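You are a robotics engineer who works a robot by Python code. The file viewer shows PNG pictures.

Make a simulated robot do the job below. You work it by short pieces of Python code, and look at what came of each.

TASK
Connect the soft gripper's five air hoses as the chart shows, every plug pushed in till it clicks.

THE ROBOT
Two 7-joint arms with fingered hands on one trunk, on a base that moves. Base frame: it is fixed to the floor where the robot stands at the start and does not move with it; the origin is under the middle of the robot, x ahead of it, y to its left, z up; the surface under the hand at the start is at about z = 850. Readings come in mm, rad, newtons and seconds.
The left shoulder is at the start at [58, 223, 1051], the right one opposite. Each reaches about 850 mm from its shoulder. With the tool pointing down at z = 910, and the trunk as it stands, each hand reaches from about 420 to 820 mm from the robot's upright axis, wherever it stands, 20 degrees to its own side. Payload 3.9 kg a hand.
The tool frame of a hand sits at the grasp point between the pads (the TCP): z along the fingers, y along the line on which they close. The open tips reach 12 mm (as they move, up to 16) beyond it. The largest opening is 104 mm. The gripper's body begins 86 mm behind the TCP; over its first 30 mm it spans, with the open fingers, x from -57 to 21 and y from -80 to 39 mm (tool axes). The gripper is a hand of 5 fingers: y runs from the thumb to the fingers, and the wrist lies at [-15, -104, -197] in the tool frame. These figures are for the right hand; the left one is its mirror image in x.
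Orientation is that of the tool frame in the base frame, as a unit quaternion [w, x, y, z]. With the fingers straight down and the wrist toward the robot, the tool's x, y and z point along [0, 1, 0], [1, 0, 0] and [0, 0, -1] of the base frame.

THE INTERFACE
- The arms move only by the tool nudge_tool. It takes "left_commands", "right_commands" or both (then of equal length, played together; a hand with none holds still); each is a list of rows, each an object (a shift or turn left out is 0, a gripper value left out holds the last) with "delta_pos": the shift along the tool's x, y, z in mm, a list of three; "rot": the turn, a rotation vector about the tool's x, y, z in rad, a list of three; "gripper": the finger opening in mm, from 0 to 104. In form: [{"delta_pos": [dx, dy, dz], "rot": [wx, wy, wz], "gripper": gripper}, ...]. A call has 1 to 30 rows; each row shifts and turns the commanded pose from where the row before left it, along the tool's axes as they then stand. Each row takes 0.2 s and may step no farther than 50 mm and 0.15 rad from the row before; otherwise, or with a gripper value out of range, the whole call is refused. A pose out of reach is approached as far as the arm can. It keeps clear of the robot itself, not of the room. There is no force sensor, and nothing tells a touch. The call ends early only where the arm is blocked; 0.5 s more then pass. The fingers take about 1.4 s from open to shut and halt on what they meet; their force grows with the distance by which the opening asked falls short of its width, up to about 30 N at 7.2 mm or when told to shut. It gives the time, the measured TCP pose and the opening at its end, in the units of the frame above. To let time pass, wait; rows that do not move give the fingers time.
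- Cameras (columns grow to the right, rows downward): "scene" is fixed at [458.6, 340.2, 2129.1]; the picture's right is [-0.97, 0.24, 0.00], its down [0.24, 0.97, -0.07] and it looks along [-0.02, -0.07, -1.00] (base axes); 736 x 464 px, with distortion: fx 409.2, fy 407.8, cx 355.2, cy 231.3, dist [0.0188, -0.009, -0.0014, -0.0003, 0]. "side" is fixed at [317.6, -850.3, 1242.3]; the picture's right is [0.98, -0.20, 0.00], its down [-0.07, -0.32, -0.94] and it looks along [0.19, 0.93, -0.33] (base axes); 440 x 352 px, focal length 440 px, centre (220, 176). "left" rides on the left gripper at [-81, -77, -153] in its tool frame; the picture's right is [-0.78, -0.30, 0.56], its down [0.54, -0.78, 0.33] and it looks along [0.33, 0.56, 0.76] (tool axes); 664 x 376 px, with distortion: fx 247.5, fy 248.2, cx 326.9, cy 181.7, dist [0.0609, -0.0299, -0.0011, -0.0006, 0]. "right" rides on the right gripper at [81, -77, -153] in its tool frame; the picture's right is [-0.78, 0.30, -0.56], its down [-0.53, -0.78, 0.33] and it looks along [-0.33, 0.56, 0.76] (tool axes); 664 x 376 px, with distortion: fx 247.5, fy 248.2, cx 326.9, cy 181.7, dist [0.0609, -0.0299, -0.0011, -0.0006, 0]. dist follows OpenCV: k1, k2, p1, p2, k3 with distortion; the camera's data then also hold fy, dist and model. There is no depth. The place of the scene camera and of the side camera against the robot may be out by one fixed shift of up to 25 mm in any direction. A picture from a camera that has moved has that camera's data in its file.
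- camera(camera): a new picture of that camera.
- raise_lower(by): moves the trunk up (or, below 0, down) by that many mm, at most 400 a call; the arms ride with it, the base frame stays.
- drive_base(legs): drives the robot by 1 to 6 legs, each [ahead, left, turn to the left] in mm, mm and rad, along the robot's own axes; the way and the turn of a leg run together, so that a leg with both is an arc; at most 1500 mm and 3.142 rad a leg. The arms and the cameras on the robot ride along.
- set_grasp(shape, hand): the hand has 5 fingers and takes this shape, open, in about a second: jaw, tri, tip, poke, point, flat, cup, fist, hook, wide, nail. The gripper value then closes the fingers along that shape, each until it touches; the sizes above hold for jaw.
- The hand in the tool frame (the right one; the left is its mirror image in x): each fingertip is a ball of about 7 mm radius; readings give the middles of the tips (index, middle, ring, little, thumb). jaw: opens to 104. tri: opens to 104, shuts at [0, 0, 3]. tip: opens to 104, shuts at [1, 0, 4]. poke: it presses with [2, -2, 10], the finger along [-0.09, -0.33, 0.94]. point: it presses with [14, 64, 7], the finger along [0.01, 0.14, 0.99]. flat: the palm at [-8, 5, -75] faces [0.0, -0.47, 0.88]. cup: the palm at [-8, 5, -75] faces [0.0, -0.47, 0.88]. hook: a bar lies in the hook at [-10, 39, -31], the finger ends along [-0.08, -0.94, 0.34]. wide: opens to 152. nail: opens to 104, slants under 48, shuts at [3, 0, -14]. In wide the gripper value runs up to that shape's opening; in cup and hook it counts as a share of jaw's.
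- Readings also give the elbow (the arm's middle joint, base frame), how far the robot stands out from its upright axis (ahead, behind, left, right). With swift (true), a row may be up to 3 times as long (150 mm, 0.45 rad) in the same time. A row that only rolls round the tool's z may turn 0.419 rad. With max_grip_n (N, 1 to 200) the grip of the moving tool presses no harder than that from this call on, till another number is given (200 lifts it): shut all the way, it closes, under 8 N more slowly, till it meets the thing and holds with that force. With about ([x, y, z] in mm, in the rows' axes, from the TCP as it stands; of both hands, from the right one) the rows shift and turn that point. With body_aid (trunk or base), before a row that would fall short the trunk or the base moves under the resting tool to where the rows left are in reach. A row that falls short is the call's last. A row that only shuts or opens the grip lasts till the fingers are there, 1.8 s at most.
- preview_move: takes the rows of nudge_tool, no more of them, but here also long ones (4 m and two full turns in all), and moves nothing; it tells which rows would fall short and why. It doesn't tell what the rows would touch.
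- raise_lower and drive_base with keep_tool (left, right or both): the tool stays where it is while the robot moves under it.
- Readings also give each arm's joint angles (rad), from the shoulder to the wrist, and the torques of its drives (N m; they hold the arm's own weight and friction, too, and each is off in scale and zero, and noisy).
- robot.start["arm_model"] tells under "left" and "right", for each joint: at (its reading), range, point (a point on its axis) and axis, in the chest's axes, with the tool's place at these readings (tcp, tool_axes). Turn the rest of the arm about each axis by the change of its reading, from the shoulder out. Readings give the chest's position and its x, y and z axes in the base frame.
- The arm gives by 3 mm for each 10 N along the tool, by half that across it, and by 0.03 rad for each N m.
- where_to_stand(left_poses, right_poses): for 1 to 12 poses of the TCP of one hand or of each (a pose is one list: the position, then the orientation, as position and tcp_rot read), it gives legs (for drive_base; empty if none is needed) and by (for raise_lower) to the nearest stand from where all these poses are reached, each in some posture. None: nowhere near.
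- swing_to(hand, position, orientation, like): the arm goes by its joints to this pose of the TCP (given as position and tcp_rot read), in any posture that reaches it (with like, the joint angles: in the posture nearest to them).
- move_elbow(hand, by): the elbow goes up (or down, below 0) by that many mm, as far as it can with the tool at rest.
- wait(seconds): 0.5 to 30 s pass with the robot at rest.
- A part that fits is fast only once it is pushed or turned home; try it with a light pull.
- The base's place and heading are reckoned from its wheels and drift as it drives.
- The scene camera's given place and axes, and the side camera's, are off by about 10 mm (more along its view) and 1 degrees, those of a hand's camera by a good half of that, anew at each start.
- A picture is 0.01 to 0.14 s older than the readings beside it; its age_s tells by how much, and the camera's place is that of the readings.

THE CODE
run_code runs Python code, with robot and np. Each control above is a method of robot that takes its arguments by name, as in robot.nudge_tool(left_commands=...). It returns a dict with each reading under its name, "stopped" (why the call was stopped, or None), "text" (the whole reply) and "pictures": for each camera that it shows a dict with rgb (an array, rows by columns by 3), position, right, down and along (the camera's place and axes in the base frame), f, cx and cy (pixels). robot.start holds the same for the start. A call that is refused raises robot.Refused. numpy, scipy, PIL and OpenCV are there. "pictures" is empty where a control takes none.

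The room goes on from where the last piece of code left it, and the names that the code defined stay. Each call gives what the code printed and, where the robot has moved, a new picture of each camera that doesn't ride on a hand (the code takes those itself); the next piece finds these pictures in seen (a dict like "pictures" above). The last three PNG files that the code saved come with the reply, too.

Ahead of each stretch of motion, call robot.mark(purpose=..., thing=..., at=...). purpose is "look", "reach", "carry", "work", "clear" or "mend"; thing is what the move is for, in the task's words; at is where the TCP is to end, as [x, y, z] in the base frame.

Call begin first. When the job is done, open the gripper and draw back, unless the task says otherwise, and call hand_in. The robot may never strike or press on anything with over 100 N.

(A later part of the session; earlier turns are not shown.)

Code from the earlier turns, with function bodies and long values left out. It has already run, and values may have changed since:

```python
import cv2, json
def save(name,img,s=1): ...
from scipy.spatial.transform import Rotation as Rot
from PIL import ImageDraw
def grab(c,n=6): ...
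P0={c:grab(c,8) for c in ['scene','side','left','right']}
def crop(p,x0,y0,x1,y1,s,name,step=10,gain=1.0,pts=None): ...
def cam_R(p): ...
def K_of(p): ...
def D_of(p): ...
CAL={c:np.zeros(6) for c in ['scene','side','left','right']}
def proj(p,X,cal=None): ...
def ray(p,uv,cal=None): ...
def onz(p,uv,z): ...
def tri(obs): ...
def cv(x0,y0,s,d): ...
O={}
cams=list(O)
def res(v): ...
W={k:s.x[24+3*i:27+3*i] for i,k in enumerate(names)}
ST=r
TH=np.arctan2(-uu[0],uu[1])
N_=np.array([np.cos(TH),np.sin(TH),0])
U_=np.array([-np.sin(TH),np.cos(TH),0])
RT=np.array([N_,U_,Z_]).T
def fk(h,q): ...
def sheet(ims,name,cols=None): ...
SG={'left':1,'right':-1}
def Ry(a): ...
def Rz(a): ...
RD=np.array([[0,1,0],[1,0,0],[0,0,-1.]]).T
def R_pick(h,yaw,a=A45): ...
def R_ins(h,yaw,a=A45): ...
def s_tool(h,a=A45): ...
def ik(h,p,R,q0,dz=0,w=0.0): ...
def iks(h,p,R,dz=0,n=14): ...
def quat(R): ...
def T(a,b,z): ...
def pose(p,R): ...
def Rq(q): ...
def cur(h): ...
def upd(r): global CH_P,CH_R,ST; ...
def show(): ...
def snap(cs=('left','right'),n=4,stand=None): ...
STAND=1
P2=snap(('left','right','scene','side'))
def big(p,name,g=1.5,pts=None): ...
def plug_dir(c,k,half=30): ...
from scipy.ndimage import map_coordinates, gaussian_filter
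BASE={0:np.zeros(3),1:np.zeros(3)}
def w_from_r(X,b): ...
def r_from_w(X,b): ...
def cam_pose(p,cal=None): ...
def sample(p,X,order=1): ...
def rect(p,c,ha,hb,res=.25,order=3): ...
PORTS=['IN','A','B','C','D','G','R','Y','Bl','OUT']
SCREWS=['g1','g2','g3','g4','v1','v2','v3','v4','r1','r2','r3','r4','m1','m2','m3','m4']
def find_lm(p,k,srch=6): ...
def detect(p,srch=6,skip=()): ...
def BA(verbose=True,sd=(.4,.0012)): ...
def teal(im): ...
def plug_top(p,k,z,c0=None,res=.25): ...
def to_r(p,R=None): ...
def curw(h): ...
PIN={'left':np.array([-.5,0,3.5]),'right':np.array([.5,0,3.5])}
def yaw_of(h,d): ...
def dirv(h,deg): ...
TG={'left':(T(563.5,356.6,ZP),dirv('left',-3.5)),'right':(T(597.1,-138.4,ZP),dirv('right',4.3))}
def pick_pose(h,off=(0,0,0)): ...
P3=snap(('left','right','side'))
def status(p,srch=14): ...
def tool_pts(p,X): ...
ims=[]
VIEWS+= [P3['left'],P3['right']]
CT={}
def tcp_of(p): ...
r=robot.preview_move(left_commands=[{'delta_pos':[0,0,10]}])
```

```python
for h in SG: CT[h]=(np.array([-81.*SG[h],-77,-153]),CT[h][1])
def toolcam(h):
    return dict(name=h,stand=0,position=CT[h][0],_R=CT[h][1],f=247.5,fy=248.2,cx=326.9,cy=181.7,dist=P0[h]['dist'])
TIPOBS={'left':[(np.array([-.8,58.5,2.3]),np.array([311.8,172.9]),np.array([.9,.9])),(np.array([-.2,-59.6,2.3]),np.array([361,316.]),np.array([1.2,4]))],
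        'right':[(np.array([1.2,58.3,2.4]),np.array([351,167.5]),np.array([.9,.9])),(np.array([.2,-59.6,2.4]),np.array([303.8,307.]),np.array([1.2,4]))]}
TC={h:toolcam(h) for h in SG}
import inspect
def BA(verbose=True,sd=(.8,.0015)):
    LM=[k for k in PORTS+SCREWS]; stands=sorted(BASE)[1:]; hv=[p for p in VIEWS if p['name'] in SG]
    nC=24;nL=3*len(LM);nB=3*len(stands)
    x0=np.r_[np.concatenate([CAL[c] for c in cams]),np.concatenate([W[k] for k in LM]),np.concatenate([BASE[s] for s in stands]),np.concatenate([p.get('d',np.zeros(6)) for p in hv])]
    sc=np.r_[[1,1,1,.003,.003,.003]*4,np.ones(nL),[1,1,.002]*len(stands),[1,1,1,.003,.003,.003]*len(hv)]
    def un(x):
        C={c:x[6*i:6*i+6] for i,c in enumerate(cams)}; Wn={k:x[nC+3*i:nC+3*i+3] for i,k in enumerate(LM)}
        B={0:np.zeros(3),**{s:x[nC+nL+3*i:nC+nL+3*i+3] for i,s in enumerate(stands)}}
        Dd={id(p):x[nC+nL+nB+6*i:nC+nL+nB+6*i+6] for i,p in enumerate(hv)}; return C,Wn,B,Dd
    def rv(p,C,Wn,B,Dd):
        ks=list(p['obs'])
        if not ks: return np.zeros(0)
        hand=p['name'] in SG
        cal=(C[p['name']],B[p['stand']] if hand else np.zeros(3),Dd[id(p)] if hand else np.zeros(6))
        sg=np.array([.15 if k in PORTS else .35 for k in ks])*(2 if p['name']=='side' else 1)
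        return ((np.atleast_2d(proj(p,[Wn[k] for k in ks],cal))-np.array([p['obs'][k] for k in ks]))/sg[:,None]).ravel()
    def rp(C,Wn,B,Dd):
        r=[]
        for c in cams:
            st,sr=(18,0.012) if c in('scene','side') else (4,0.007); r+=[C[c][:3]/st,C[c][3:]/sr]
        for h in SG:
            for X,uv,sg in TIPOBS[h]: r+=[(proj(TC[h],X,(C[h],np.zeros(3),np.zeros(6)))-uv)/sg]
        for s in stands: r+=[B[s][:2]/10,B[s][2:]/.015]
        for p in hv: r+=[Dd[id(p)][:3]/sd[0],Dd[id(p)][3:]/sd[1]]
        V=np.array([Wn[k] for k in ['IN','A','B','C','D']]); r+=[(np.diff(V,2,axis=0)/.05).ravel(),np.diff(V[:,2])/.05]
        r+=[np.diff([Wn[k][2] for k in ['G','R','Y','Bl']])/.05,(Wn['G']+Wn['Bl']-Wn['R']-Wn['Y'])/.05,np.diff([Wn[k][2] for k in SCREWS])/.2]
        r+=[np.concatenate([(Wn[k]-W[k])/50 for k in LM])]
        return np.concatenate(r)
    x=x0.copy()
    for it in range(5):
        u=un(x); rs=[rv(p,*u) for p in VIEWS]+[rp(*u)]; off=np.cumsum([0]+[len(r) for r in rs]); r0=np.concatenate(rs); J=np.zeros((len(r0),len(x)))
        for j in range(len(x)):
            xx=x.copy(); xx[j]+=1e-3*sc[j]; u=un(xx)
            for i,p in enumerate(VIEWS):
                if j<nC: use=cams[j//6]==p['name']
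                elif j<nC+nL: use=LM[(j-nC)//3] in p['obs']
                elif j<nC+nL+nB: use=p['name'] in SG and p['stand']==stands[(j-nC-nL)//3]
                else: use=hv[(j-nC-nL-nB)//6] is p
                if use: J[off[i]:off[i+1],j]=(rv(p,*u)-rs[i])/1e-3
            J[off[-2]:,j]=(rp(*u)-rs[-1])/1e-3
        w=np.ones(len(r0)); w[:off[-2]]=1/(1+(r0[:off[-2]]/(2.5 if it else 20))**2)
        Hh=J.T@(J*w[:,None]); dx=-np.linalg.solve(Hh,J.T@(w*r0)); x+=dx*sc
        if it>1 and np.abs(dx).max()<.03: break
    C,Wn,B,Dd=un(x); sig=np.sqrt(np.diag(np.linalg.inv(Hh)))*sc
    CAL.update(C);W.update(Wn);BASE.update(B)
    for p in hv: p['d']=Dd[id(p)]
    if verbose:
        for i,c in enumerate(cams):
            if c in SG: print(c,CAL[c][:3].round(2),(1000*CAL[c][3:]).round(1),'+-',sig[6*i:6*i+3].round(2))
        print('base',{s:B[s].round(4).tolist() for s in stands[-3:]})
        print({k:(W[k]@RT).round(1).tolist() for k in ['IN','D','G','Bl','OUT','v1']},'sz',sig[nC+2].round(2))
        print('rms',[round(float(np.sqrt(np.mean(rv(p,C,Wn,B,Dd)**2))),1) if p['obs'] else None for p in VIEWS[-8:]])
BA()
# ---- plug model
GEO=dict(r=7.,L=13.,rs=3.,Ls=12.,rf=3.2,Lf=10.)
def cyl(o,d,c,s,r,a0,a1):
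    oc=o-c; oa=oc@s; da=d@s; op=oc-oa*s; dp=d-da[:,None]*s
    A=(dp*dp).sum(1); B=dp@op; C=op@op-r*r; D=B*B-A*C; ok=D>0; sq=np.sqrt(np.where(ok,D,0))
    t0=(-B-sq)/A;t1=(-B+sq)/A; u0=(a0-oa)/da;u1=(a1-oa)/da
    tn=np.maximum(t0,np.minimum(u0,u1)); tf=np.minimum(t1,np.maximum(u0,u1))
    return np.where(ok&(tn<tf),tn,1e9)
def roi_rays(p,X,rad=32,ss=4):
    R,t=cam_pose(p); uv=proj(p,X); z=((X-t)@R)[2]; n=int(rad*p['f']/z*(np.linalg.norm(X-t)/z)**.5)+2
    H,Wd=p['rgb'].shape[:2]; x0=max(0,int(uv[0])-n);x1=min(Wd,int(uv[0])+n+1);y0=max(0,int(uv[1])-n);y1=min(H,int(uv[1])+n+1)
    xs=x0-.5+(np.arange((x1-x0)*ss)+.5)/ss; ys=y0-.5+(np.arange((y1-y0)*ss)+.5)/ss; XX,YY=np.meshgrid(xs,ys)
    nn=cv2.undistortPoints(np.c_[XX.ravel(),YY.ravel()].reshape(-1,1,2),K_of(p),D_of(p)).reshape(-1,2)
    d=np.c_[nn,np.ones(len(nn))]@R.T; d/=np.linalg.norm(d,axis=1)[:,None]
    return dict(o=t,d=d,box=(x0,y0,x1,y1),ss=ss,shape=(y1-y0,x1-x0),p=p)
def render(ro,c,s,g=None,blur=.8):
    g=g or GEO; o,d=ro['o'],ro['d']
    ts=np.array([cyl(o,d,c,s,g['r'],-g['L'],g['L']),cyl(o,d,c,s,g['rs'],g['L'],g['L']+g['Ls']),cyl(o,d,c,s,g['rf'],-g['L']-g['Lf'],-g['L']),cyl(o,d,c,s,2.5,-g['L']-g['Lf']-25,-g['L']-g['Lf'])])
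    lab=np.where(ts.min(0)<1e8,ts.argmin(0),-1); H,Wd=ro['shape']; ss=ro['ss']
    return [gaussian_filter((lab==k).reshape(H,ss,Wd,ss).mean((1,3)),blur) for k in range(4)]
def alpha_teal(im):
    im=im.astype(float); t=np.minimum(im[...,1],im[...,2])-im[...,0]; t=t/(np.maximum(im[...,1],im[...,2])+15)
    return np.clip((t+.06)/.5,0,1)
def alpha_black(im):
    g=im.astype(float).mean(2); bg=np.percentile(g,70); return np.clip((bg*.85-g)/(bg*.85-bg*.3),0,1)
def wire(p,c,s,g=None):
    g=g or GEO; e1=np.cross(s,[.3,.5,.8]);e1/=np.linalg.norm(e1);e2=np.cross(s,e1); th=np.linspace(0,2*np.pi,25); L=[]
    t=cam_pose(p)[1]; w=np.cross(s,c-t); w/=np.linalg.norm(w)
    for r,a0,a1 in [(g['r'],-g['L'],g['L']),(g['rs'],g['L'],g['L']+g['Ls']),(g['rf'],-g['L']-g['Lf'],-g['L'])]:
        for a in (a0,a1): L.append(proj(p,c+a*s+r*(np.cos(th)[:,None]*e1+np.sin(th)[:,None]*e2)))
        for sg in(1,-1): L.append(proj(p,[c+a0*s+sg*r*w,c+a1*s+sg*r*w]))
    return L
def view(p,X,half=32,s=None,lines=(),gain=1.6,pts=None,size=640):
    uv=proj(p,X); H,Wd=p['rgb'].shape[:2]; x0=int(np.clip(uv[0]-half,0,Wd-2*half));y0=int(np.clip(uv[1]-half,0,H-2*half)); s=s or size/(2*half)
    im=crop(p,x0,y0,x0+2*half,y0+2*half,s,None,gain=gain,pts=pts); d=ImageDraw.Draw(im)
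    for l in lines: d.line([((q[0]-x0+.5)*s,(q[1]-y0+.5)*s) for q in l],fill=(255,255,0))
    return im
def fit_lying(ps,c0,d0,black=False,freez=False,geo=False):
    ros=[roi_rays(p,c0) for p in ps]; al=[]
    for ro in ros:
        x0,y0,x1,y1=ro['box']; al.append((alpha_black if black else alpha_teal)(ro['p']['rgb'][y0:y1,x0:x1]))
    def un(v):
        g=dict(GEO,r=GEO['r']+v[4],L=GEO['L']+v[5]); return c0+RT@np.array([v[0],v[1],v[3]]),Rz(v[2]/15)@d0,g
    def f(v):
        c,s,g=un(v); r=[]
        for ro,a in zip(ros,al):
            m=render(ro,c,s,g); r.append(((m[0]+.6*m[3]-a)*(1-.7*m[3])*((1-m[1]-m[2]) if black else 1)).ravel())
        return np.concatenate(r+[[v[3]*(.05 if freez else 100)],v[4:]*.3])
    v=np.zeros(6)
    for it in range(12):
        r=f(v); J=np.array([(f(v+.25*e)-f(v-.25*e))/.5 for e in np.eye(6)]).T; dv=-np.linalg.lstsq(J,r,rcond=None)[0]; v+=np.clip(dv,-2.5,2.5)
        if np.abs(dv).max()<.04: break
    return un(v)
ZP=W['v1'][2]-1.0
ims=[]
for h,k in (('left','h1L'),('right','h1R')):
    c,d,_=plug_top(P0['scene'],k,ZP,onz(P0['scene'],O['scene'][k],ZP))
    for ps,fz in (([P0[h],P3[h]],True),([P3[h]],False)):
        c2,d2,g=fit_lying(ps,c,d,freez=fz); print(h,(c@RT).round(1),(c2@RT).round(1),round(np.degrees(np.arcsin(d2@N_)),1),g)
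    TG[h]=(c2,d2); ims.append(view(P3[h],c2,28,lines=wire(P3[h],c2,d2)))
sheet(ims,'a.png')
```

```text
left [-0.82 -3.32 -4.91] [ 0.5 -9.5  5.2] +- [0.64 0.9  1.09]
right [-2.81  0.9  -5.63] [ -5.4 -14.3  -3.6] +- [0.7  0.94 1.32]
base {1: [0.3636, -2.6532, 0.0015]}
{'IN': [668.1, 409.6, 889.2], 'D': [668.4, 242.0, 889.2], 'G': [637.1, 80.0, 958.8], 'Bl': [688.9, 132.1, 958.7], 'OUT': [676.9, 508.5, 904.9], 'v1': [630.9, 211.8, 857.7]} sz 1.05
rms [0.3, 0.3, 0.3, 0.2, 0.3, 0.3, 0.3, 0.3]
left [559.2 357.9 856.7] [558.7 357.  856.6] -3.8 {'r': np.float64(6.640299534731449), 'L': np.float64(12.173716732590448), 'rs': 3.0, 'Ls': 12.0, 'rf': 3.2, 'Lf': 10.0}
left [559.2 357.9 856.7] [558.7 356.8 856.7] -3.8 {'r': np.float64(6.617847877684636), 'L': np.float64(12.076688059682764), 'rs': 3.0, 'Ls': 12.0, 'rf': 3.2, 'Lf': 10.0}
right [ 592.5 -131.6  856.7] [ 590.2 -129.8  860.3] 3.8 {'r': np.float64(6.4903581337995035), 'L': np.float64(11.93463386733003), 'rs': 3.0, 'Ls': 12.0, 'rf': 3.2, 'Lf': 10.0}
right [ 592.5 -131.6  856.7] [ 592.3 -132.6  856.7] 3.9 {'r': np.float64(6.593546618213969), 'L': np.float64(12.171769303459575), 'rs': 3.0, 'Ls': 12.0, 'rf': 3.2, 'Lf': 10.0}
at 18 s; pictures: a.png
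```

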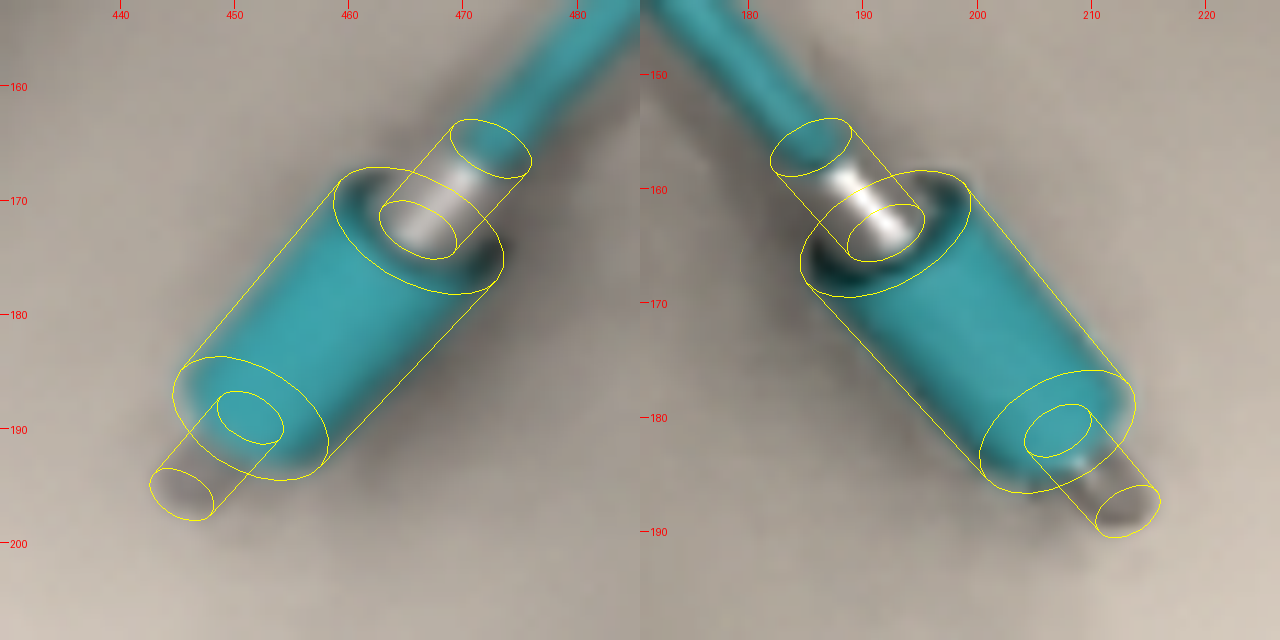

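```python
GEO.update(r=6.55,L=12.1,Ls=12.,rf=3.,Lf=8.)
CMD={}
for h,dp,dr in (('left',[0.504,0.155,-0.616],[-0.003,0.002,-0.005]),('right',[0.962,0.679,-0.216],[0,-0.002,0.005])):
    p,R=cur(h); CMD[h]=(p-dp,Rot.from_rotvec(dr).as_matrix().T@R)
GR={'left':104.,'right':104.}
from scipy.interpolate import PchipInterpolator
from scipy.spatial.transform import Slerp
def cmdw(h):
    p,R=CMD[h]; b=BASE[STAND]; return w_from_r(p,b),Rz(b[2])@R
def plan(paths,v=32,w=.12,n=None,ease=True):
    # paths: hand -> list of (p_world,R_world,grip or None); smooth curve through the waypoints
    cur_={};need=1
    for h,wp in paths.items():
        ps=[CMD[h][0]];Rs=[CMD[h][1]];gs=[GR[h]]
        for q in wp:
            p,R=to_r(q[0],q[1]); ps.append(p);Rs.append(R);gs.append(gs[-1] if len(q)<3 or q[2] is None else q[2])
        seg=[max(np.linalg.norm(ps[i+1]-ps[i])/v,np.linalg.norm(Rot.from_matrix(Rs[i].T@Rs[i+1]).as_rotvec())/w,1e-3) for i in range(len(wp))]
        tt=np.r_[0,np.cumsum(seg)]; need=max(need,tt[-1]); tt/=tt[-1]
        cur_[h]=(PchipInterpolator(tt,np.array(ps)@RT),Slerp(tt,Rot.from_matrix(Rs)),tt,gs)
    n=n or int(np.ceil(need*(1.15 if ease else 1)+(1 if ease and need>1 else 0)))
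    while True:
        sp=np.ones(n)
        if ease and n>=4: sp[0]=.6; sp[-1]=.35; sp[-2]=.75
        u=np.clip(np.cumsum(sp)/sp.sum(),0,1); rows={};poses={};ok=True
        for h,(fp,fr,tt,gs) in cur_.items():
            p,R=CMD[h]; rows[h]=[];poses[h]=[]
            for x in u:
                p2=RT@fp(x);R2=fr(x).as_matrix(); d=R.T@(p2-p); rv=Rot.from_matrix(R.T@R2).as_rotvec()
                if np.linalg.norm(d)>49.5 or np.linalg.norm(rv)>.149: ok=False
                rows[h].append({'delta_pos':[float(a) for a in d],'rot':[float(a) for a in rv],'gripper':float(np.interp(x,tt,gs))}); p,R=p2,R2; poses[h].append((p,R))
        if ok: return rows,poses
        n+=1
def run(rows,poses,**kw):
    n=len(next(iter(rows.values())))
    for i in range(0,n,30):
        r=robot.nudge_tool(**{h+'_commands':rows[h][i:i+30] for h in rows},**kw); upd(r)
        for h in rows: CMD[h]=poses[h][min(n,i+30)-1]; GR[h]=rows[h][min(n,i+30)-1]['gripper']
        if r['stopped']: print(r['text']); break
    for h in rows:
        p,R=cur(h); print(h,'rows',n,'err',((p-CMD[h][0])@RT).round(1),(1000*Rot.from_matrix(R@CMD[h][1].T).as_rotvec()@RT).round(0),'w',ST[h+'_gripper_width'],'q',np.round(ST[h+'_joint angles'],2))
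    return r
def go(paths,v=32,w=.12,n=None,ease=True,**kw): return run(*plan(paths,v,w,n,ease),**kw)
def prev(paths,**k):
    rows,_=plan(paths,**k); print({h:len(rows[h]) for h in rows},robot.preview_move(**{h+'_commands':rows[h][:30] for h in rows})['text'].split('fingertips')[0])
def snap(cs=('left','right'),n=4):
    out={}
    for c in cs:
        p=grab(c,n)
        if c in SG: p['tcp']=tcp_of(p); p['tips']=np.array(ST[c+'_fingertips']); p['stand']=STAND; p['cmd']=CMD[c]; p['read']=cur(c)
        out[c]=p
    return out
pa={h:[(*pick_pose(h,[0,0,22]),36)] for h in SG}
prev(pa)
robot.mark(purpose='reach',thing='both plugs of the teal hose for valve C and the red finger',at=list(TG['left'][0]))
go(pa)
P4=snap()
ims=[]
for h in SG:
    p=P4[h]; print((p['tcp'][0]-CMD[h][0])@RT, p['tips'][[0,4]]); ims.append(view(p,TG[h][0],50,lines=wire(p,*TG[h]),pts=proj(p,tool_pts(p,p['tips'][[0,4]]))))
sheet(ims,'a.png')
```

```text
{'left': 6, 'right': 6} every row is in reach
left 
left rows 6 err [0.5 0.5 2.6] [-2.  2.  3.] w 37.1 q [ 0.43  0.09 -0.51  1.6  -0.65 -1.61  0.14]
right rows 6 err [-0.7  1.3  0.5] [ 1. -0.  2.] w 35.0 q [ 0.51  0.26 -0.61  1.58 -0.43 -1.52  0.17]
[-1.468  0.558  0.626] [[ -0.6  25.8   3.4]
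 [  0.3 -25.8   3.2]]
[-0.061 -0.199  0.279] [[ -0.3  24.9   4. ]
 [  0.2 -25.8   3.5]]
at 20 s; pictures: scene, side, a.png
```

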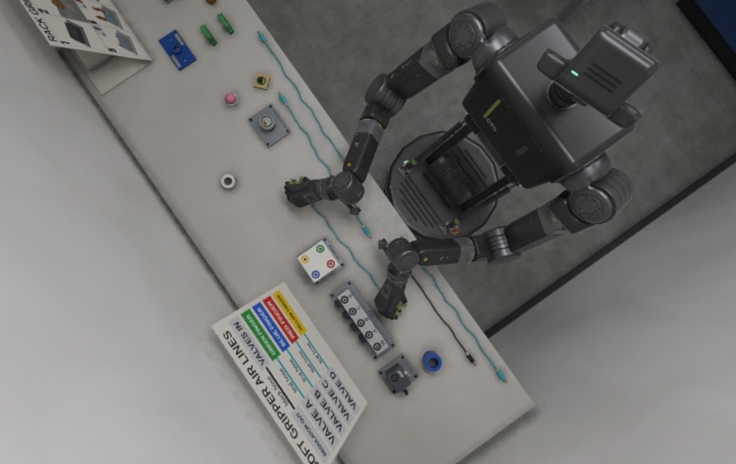

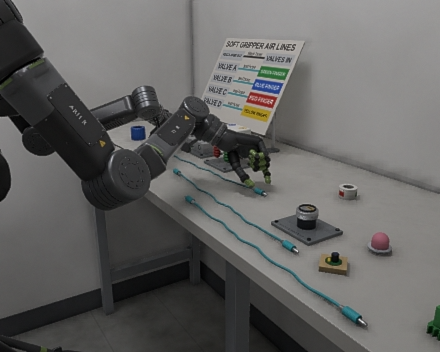

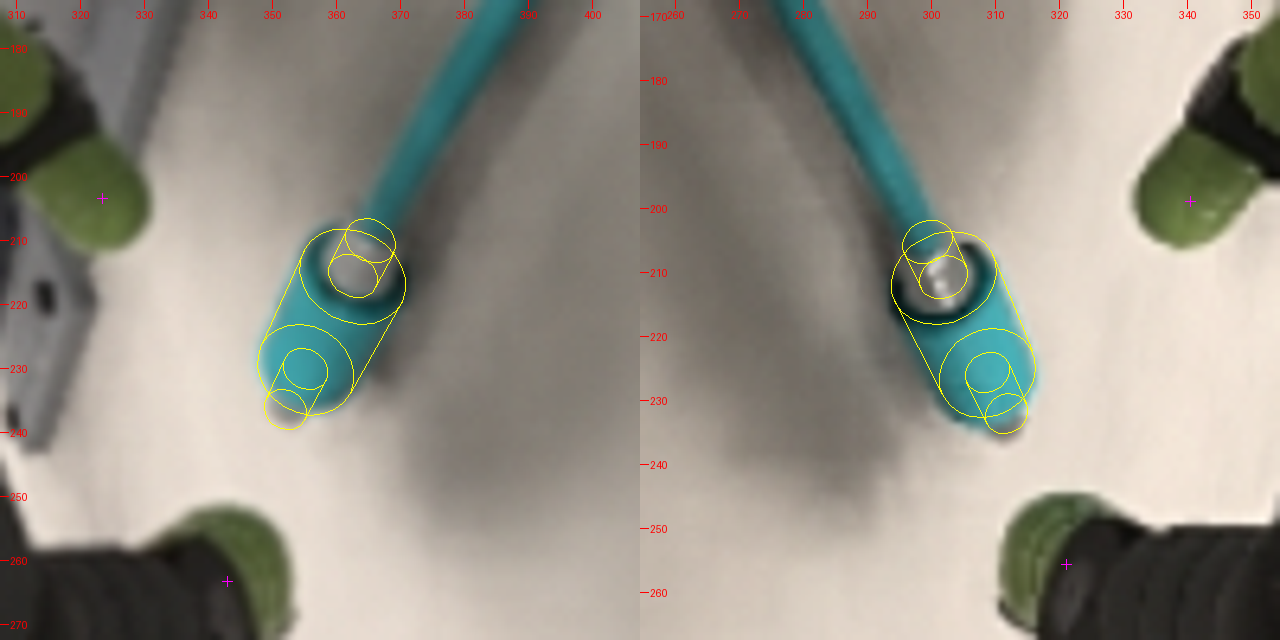

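```python
def fuse(p,wc=.55):
    c,R=tcp_of(p) if 'raw' not in p else p['raw']; p['raw']=(c,R)
    cc,Rc=p['cmd']; cr,Rr=p['read']
    pos=wc*cc+(1-wc)/2*(c+cr); Rm=Rot.from_matrix([R,Rr,Rc]).mean([.45,.35,.2]).as_matrix()
    t,Rt=CT[p['name']]; p['tcp']=(pos,Rm); p['position']=pos+Rm@t; p['_R']=Rm@Rt
for h in SG:
    fuse(P4[h])
    for ps,fz in (([P3[h],P4[h]],True),([P4[h]],False)):
        c2,d2,g=fit_lying(ps,*TG[h],freez=fz); print(h,(c2@RT).round(1),round(np.degrees(np.arcsin(d2@N_)),1),round(g['r'],2),round(g['L'],2))
```

```text
left [558.7 354.8 857.7] -3.7 6.34 12.3
left [559.9 355.4 856.7] -4.0 6.32 12.36
right [ 592.  -133.2  856.3] 3.4 6.5 12.45
right [ 591.1 -133.1  856.7] 3.5 6.45 12.15
at 20 s; pictures: none, as the robot has not moved
```

```python
TG={'left':(T(559.5,355.3,856.7),dirv('left',-3.8)),'right':(T(591.4,-133.1,856.6),dirv('right',3.6))}
def grasp_pose(h,dz=0.9): return pick_pose(h,np.array([0,0,dz])-1.5*TG[h][1])
go({h:[(*grasp_pose(h),28)] for h in SG},v=9)
go({h:[(*grasp_pose(h),0)] for h in SG},n=1)
P5=snap()
ims=[]
for h in SG:
    p=P5[h]; print((p['tcp'][0]-CMD[h][0])@RT, p['tips'][[0,4]]); fuse(p); ims.append(view(p,TG[h][0],36,lines=wire(p,*TG[h]),pts=proj(p,tool_pts(p,p['tips'][[0,4]]))))
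sheet(ims,'a.png')
```

```text
left rows 4 err [-0.5  0.4  2.4] [-2.  2.  2.] w 25.7 q [ 0.43  0.11 -0.56  1.54 -0.63 -1.58  0.22]
right rows 4 err [-0.1  1.3  1.2] [-1.  0. -1.] w 26.2 q [ 0.49  0.25 -0.62  1.53 -0.45 -1.48  0.21]
left rows 1 err [-0.6  0.5  2.7] [-3. -0.  1.] w 8.1 q [ 0.43  0.11 -0.56  1.54 -0.63 -1.58  0.22]
right rows 1 err [-0.7  1.4  0.3] [-0. -1. -1.] w 4.8 q [ 0.49  0.25 -0.62  1.53 -0.45 -1.48  0.21]
[-1.674  0.82   0.17 ] [[ -0.5  10.8   4.4]
 [  2.  -10.3   2.1]]
[1.114 1.179 1.872] [[  1.3   9.9   3.8]
 [  0.4 -11.6   2.7]]
at 23 s; pictures: scene, side, a.png
```

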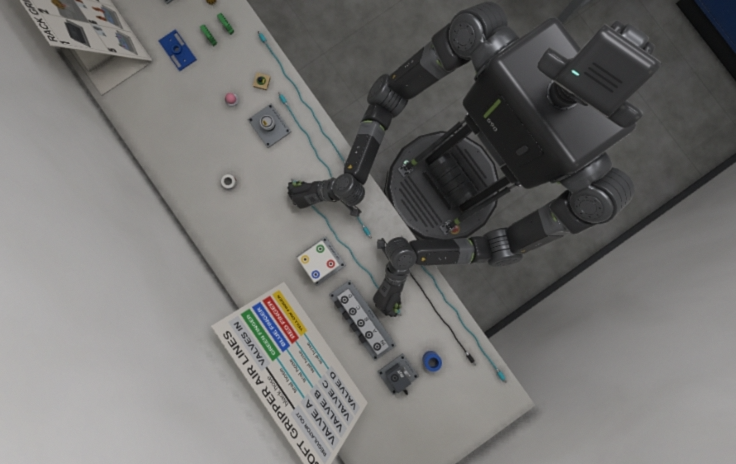

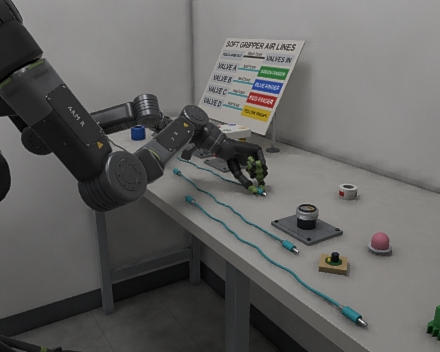

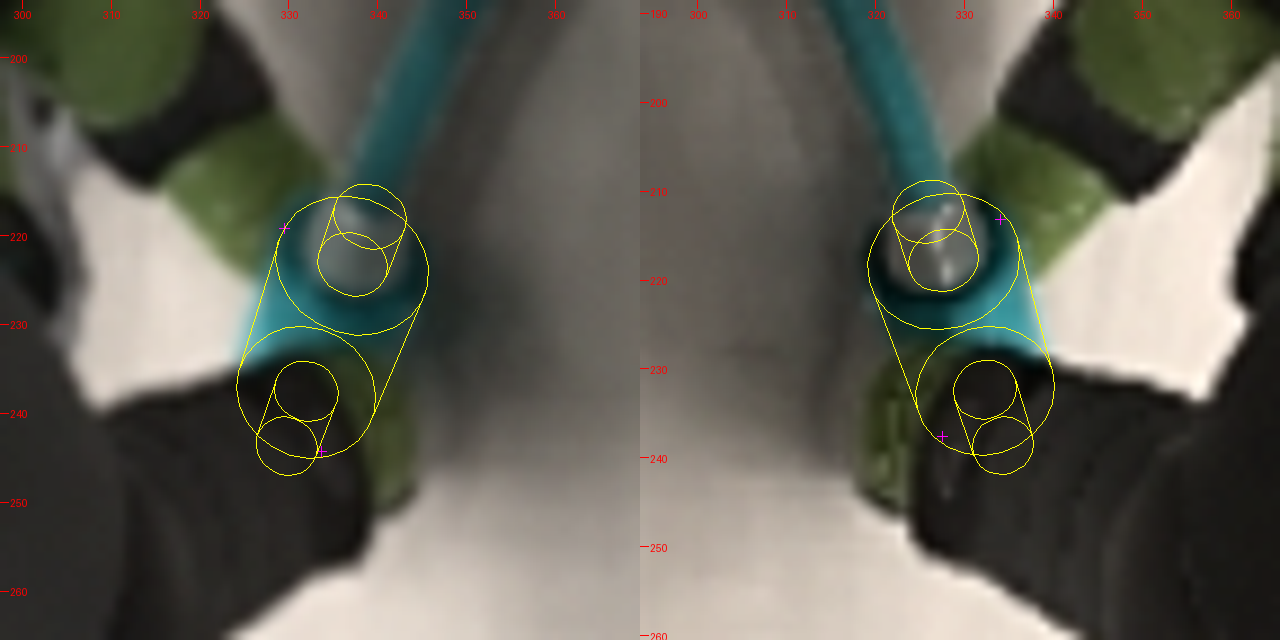

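```python
def to_tool(p,c,s):
    pc,R=p['tcp']; b=BASE[p['stand']]; return R.T@(r_from_w(c,b)-pc), R.T@Rz(-b[2])@s
def from_tool(p,ct,st):
    pc,R=p['tcp']; b=BASE[p['stand']]; return w_from_r(pc+R@ct,b), Rz(b[2])@R@st
HOLD={h:to_tool(P5[h],*TG[h]) for h in SG}; print(HOLD)
robot.mark(purpose='carry',thing='teal hose to valve C and the red finger',at=list(W['C']+[0,0,50]))
go({h:[(cmdw(h)[0]+[0,0,25]-5*SG[h]*U_,cmdw(h)[1])] for h in SG},v=10)
P6=snap(('left','right','side'))
ims=[]
for h in SG:
    p=P6[h]; print(p['tips'][[0,4]]); fuse(p); c,s=from_tool(p,*HOLD[h]); ims.append(view(p,c,36,lines=wire(p,c,s),pts=proj(p,tool_pts(p,p['tips'][[0,4]]))))
ims.append(view(P6['side'],c,24))
ims.append(view(P6['side'],c+250*U_,70))
sheet(ims,'a.png',2)
```

```text
{'left': (array([-0.754,  0.487,  5.414]), array([ 0.708, -0.   ,  0.706])), 'right': (array([ 0.012, -0.141,  5.948]), array([-0.706,  0.   ,  0.708]))}
left rows 4 err [-1.  -2.   0.3] [-2.  2.  2.] w 9.2 q [ 0.45  0.09 -0.56  1.59 -0.63 -1.64  0.17]
right rows 4 err [0.5 2.4 0.9] [-0. -1. -1.] w 6.6 q [ 0.51  0.24 -0.61  1.58 -0.44 -1.54  0.16]
[[ -0.5  10.8   4.4]
 [  0.2 -11.2   3. ]]
[[  5.6   8.6   3.4]
 [ -1.9 -11.8   2.7]]
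at 25 s; pictures: scene, side, a.png
```

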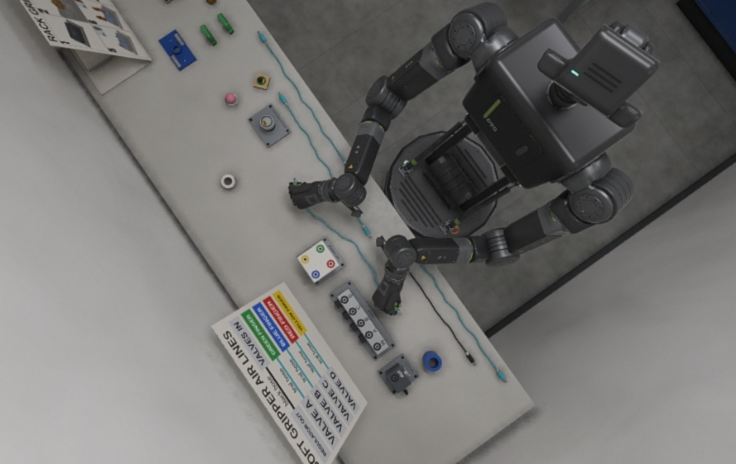

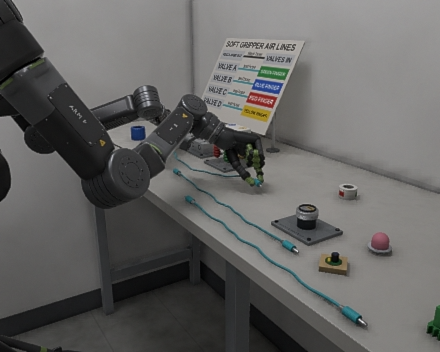

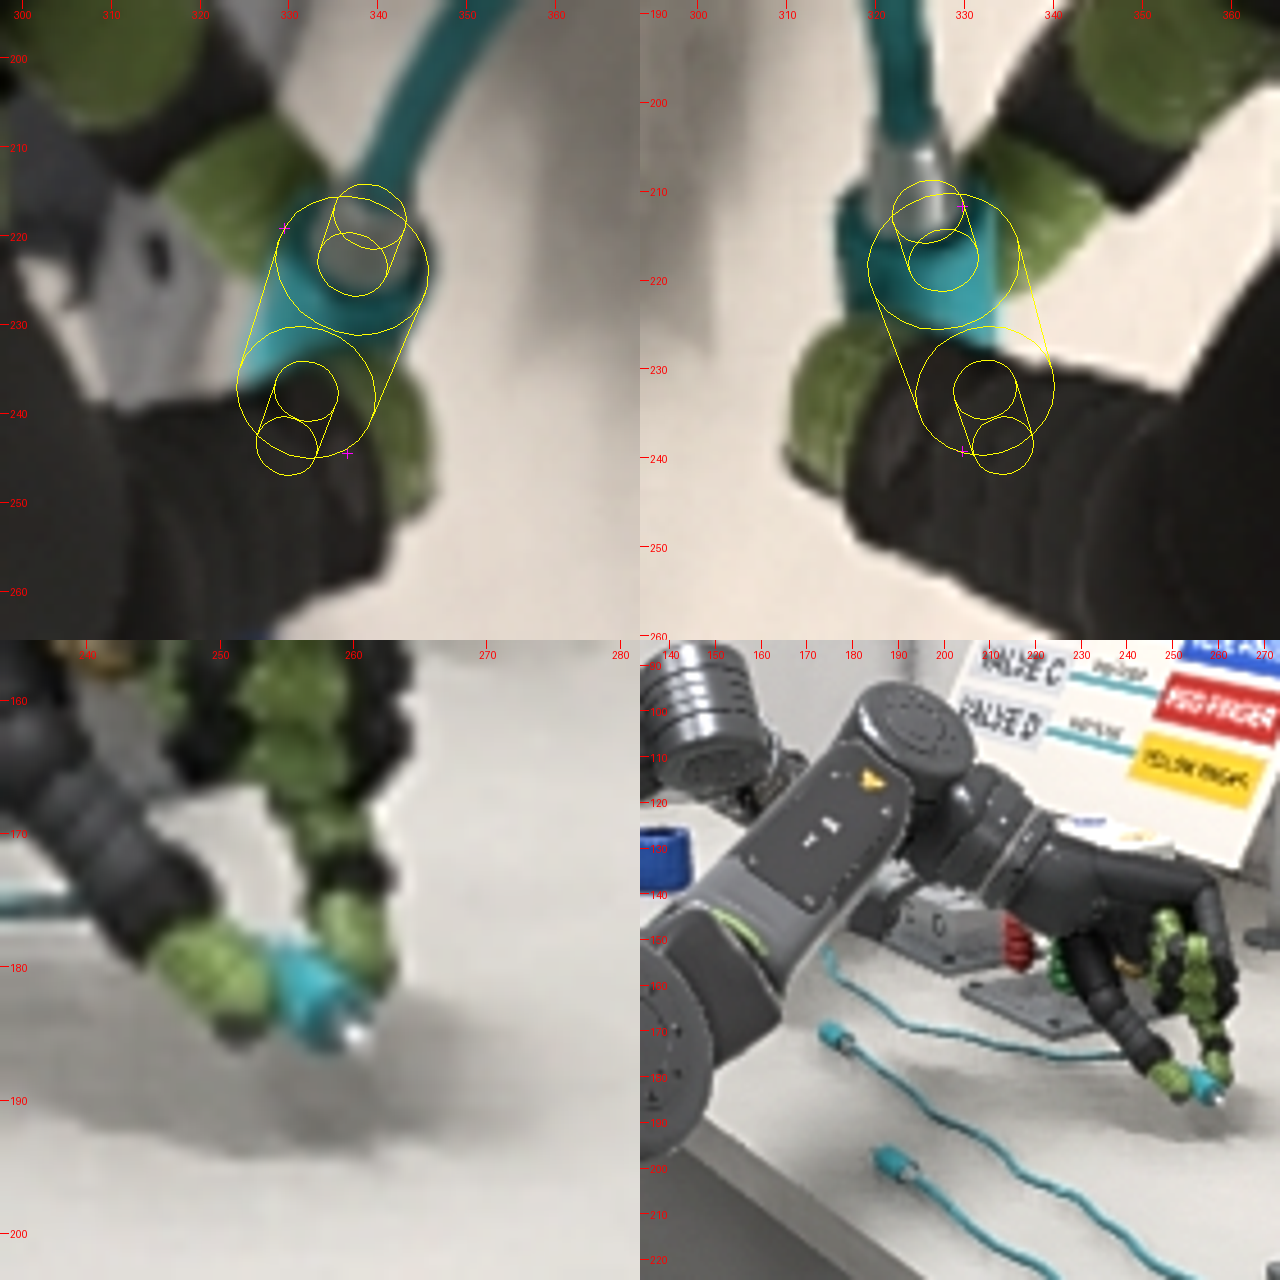

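```python
ims=[]
for i in range(2):
    upd(robot.wait(seconds=0.6))
    P7=snap(n=2)
    for h in SG:
        p=P7[h]; print(h,ST[h+'_gripper_width'],p['tips'][[0,4]].tolist()); fuse(p); c,s=from_tool(p,*HOLD[h]); ims.append(view(p,c,36,lines=wire(p,c,s),pts=proj(p,tool_pts(p,p['tips'][[0,4]]))))
sheet(ims,'a.png',2)
```

```text
left 9.2 [[-0.5, 10.8, 4.4], [0.2, -11.2, 3.0]]
right 5.8 [[0.7, 10.0, 4.3], [4.0, -12.5, 3.6]]
left 9.2 [[-0.5, 10.8, 4.4], [0.2, -11.2, 3.0]]
right 4.3 [[6.9, 9.3, 4.1], [2.5, -13.3, 2.7]]
at 28 s; pictures: scene, side, a.png
```

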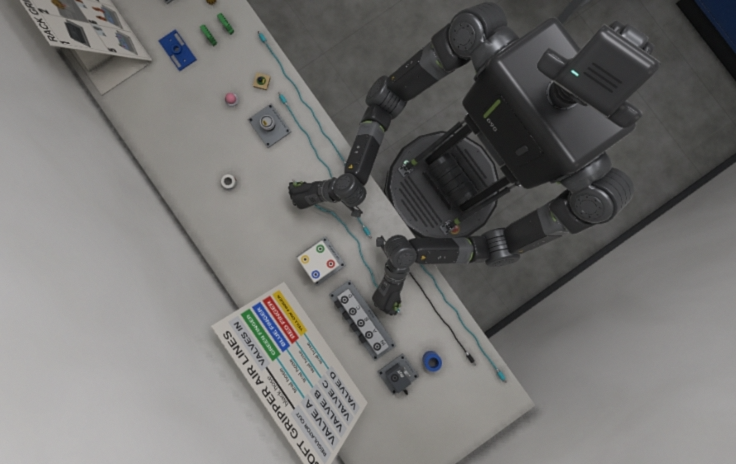

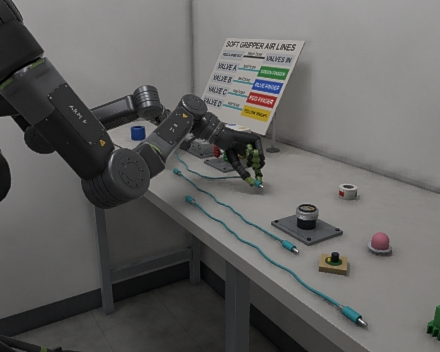

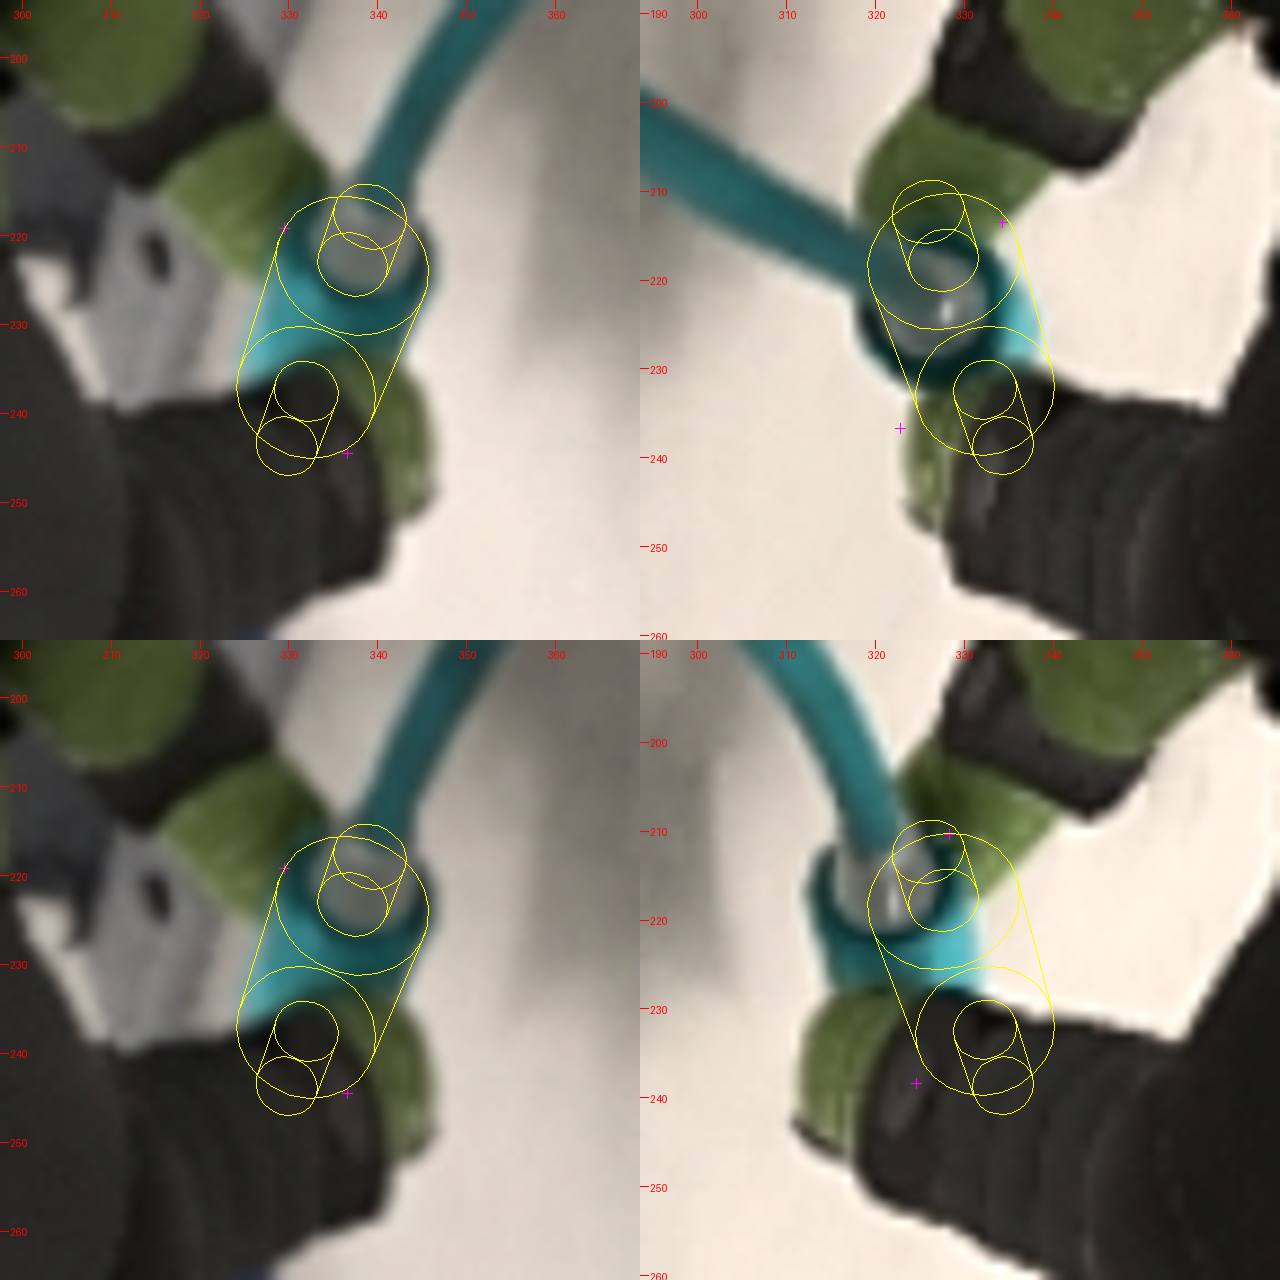

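```python
go({'right':[(*cmdw('right'),0)]},n=1,max_grip_n=14)
ims=[]
for i in range(2):
    upd(robot.wait(seconds=0.5))
    P7=snap(n=1)
    for h in SG:
        p=P7[h]; print(h,ST[h+'_gripper_width'],p['tips'][[0,4]].tolist()); fuse(p); c,s=from_tool(p,*HOLD[h]); ims.append(view(p,c,36,lines=wire(p,c,s),pts=proj(p,tool_pts(p,p['tips'][[0,4]]))))
sheet(ims,'a.png',2)
```

```text
right rows 1 err [0.5 2.3 0.8] [-0. -0.  2.] w 6.4 q [ 0.51  0.24 -0.61  1.58 -0.44 -1.54  0.16]
left 9.2 [[-0.5, 10.8, 4.4], [0.2, -11.2, 3.0]]
right 6.8 [[1.4, 9.4, 4.1], [3.0, -13.4, 3.5]]
left 9.2 [[-0.5, 10.8, 4.4], [0.2, -11.2, 3.0]]
right 6.8 [[0.5, 10.5, 4.1], [2.1, -12.8, 3.2]]
at 30 s; pictures: scene, side, a.png
```

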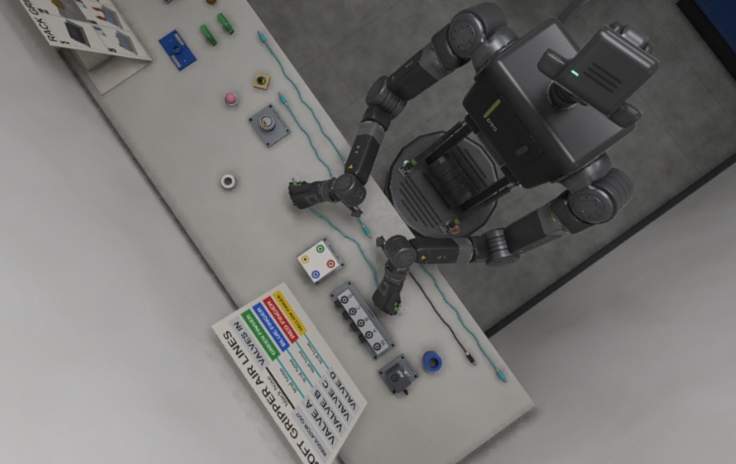

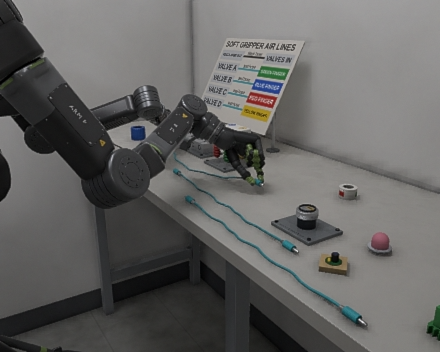

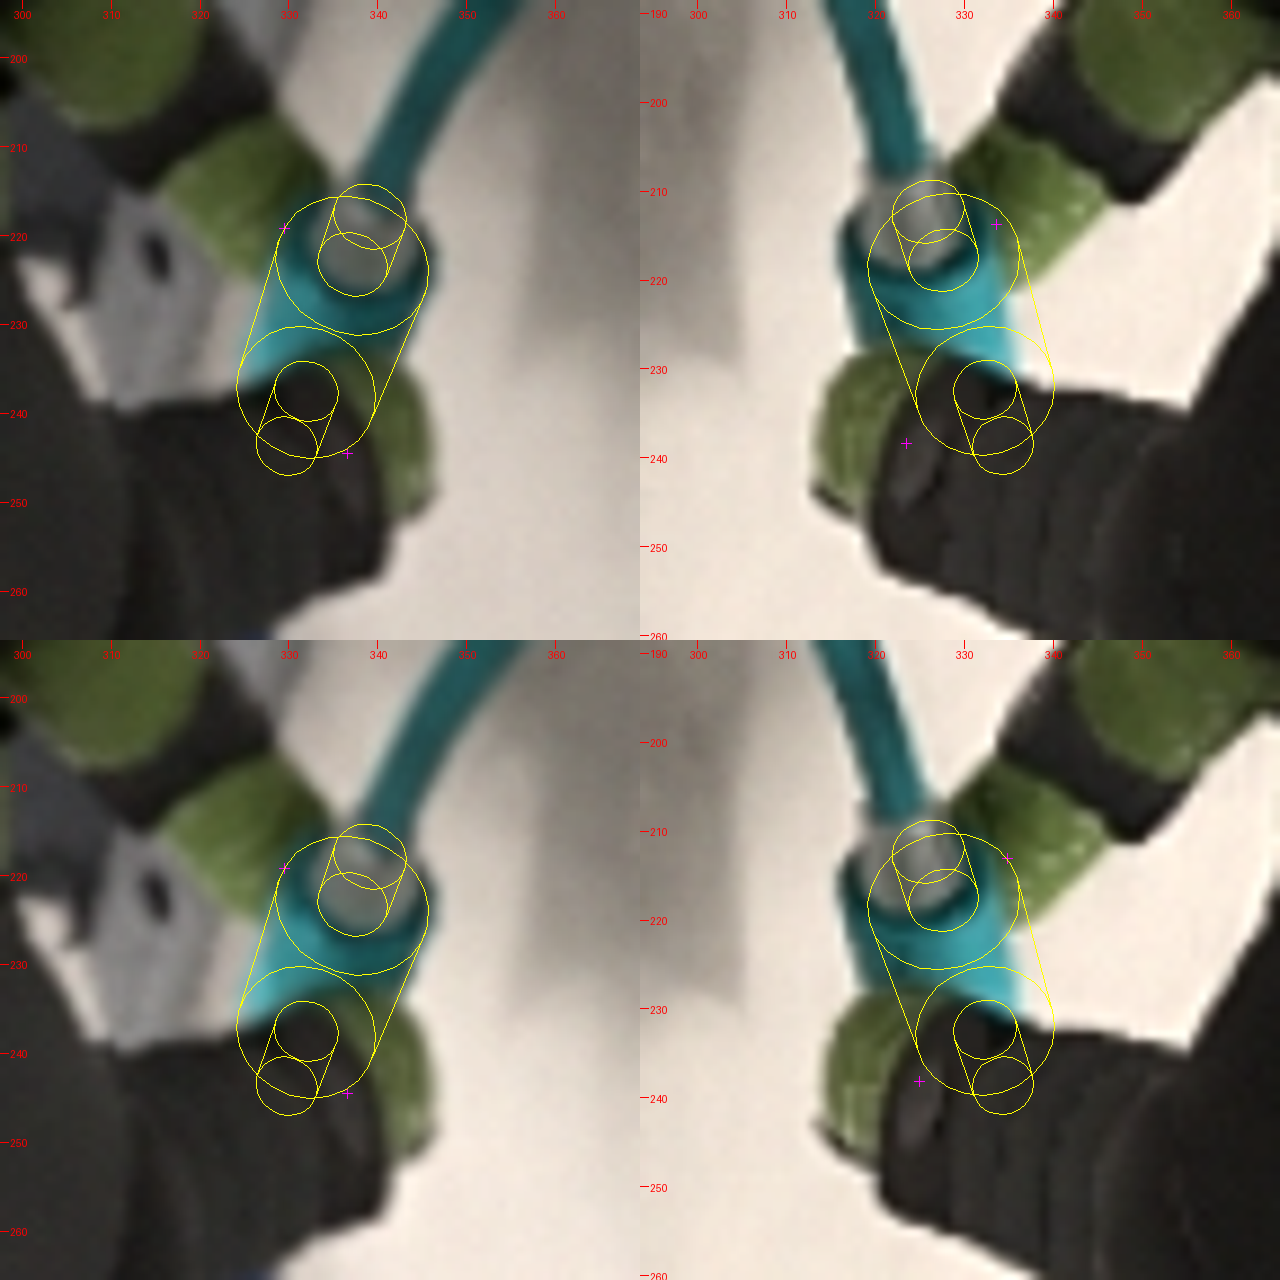

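```python
def R_mid(h,yaw,phi): return Rz(yaw)@RD@Ry(SG[h]*(np.pi/4-np.radians(phi)))
def at_pin(h,X,R): return np.array(X)-R@PIN[h],R
YW={'left':TH+.15,'right':TH-.15}
y0={h:yaw_of(h,TG[h][1]) for h in SG}
def wpt(h,X,phi): return at_pin(h,X,R_mid(h,y0[h]+(YW[h]-y0[h])*phi/90,phi))
pa={'left':[wpt('left',T(565,337,925),30),wpt('left',T(605,305,955),65),wpt('left',W['C']+[0,0,50],90)],
    'right':[wpt('right',T(583,-65,955),30),wpt('right',T(588,50,1018),65),wpt('right',W['R']+[0,0,50],90)]}
prev(pa,v=26,w=.11)
go(pa,v=26,w=.11,max_grip_n=14)
P8=snap(('left','right','side'),n=3)
for h in SG: fuse(P8[h]); print(P8[h]['tips'][[0,4]].tolist())
for h in SG: big(P8[h],h[0]+'.png',pts=proj(P8[h],[W[k] for k in PORTS]))
ims=[]
for h in SG:
    c,s=from_tool(P8[h],*HOLD[h])
    for g in SG: ims.append(view(P8[g],c+12*s,40,lines=wire(P8[g],c,s)))
sheet(ims,'a.png',2)
```

```text
{'left': 18, 'right': 18} every row is in reach
left 
left rows 18 err [ 0.2  0.6 -1.4] [-5.  3. -2.] w 7.5 q [ 0.58  0.21 -0.05  1.37  0.77 -1.12  0.4 ]
right rows 18 err [-1.7  2.3  0.4] [4. 3. 1.] w 6.3 q [ 0.72  0.22 -0.57  1.61  0.55 -1.11  1.09]
[[-0.9, 11.4, 4.4], [-1.5, -11.5, 2.4]]
[[1.2, 11.3, 4.6], [0.9, -11.7, 3.2]]
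at 36 s; pictures: scene, side, l.png, r.png, a.png
```

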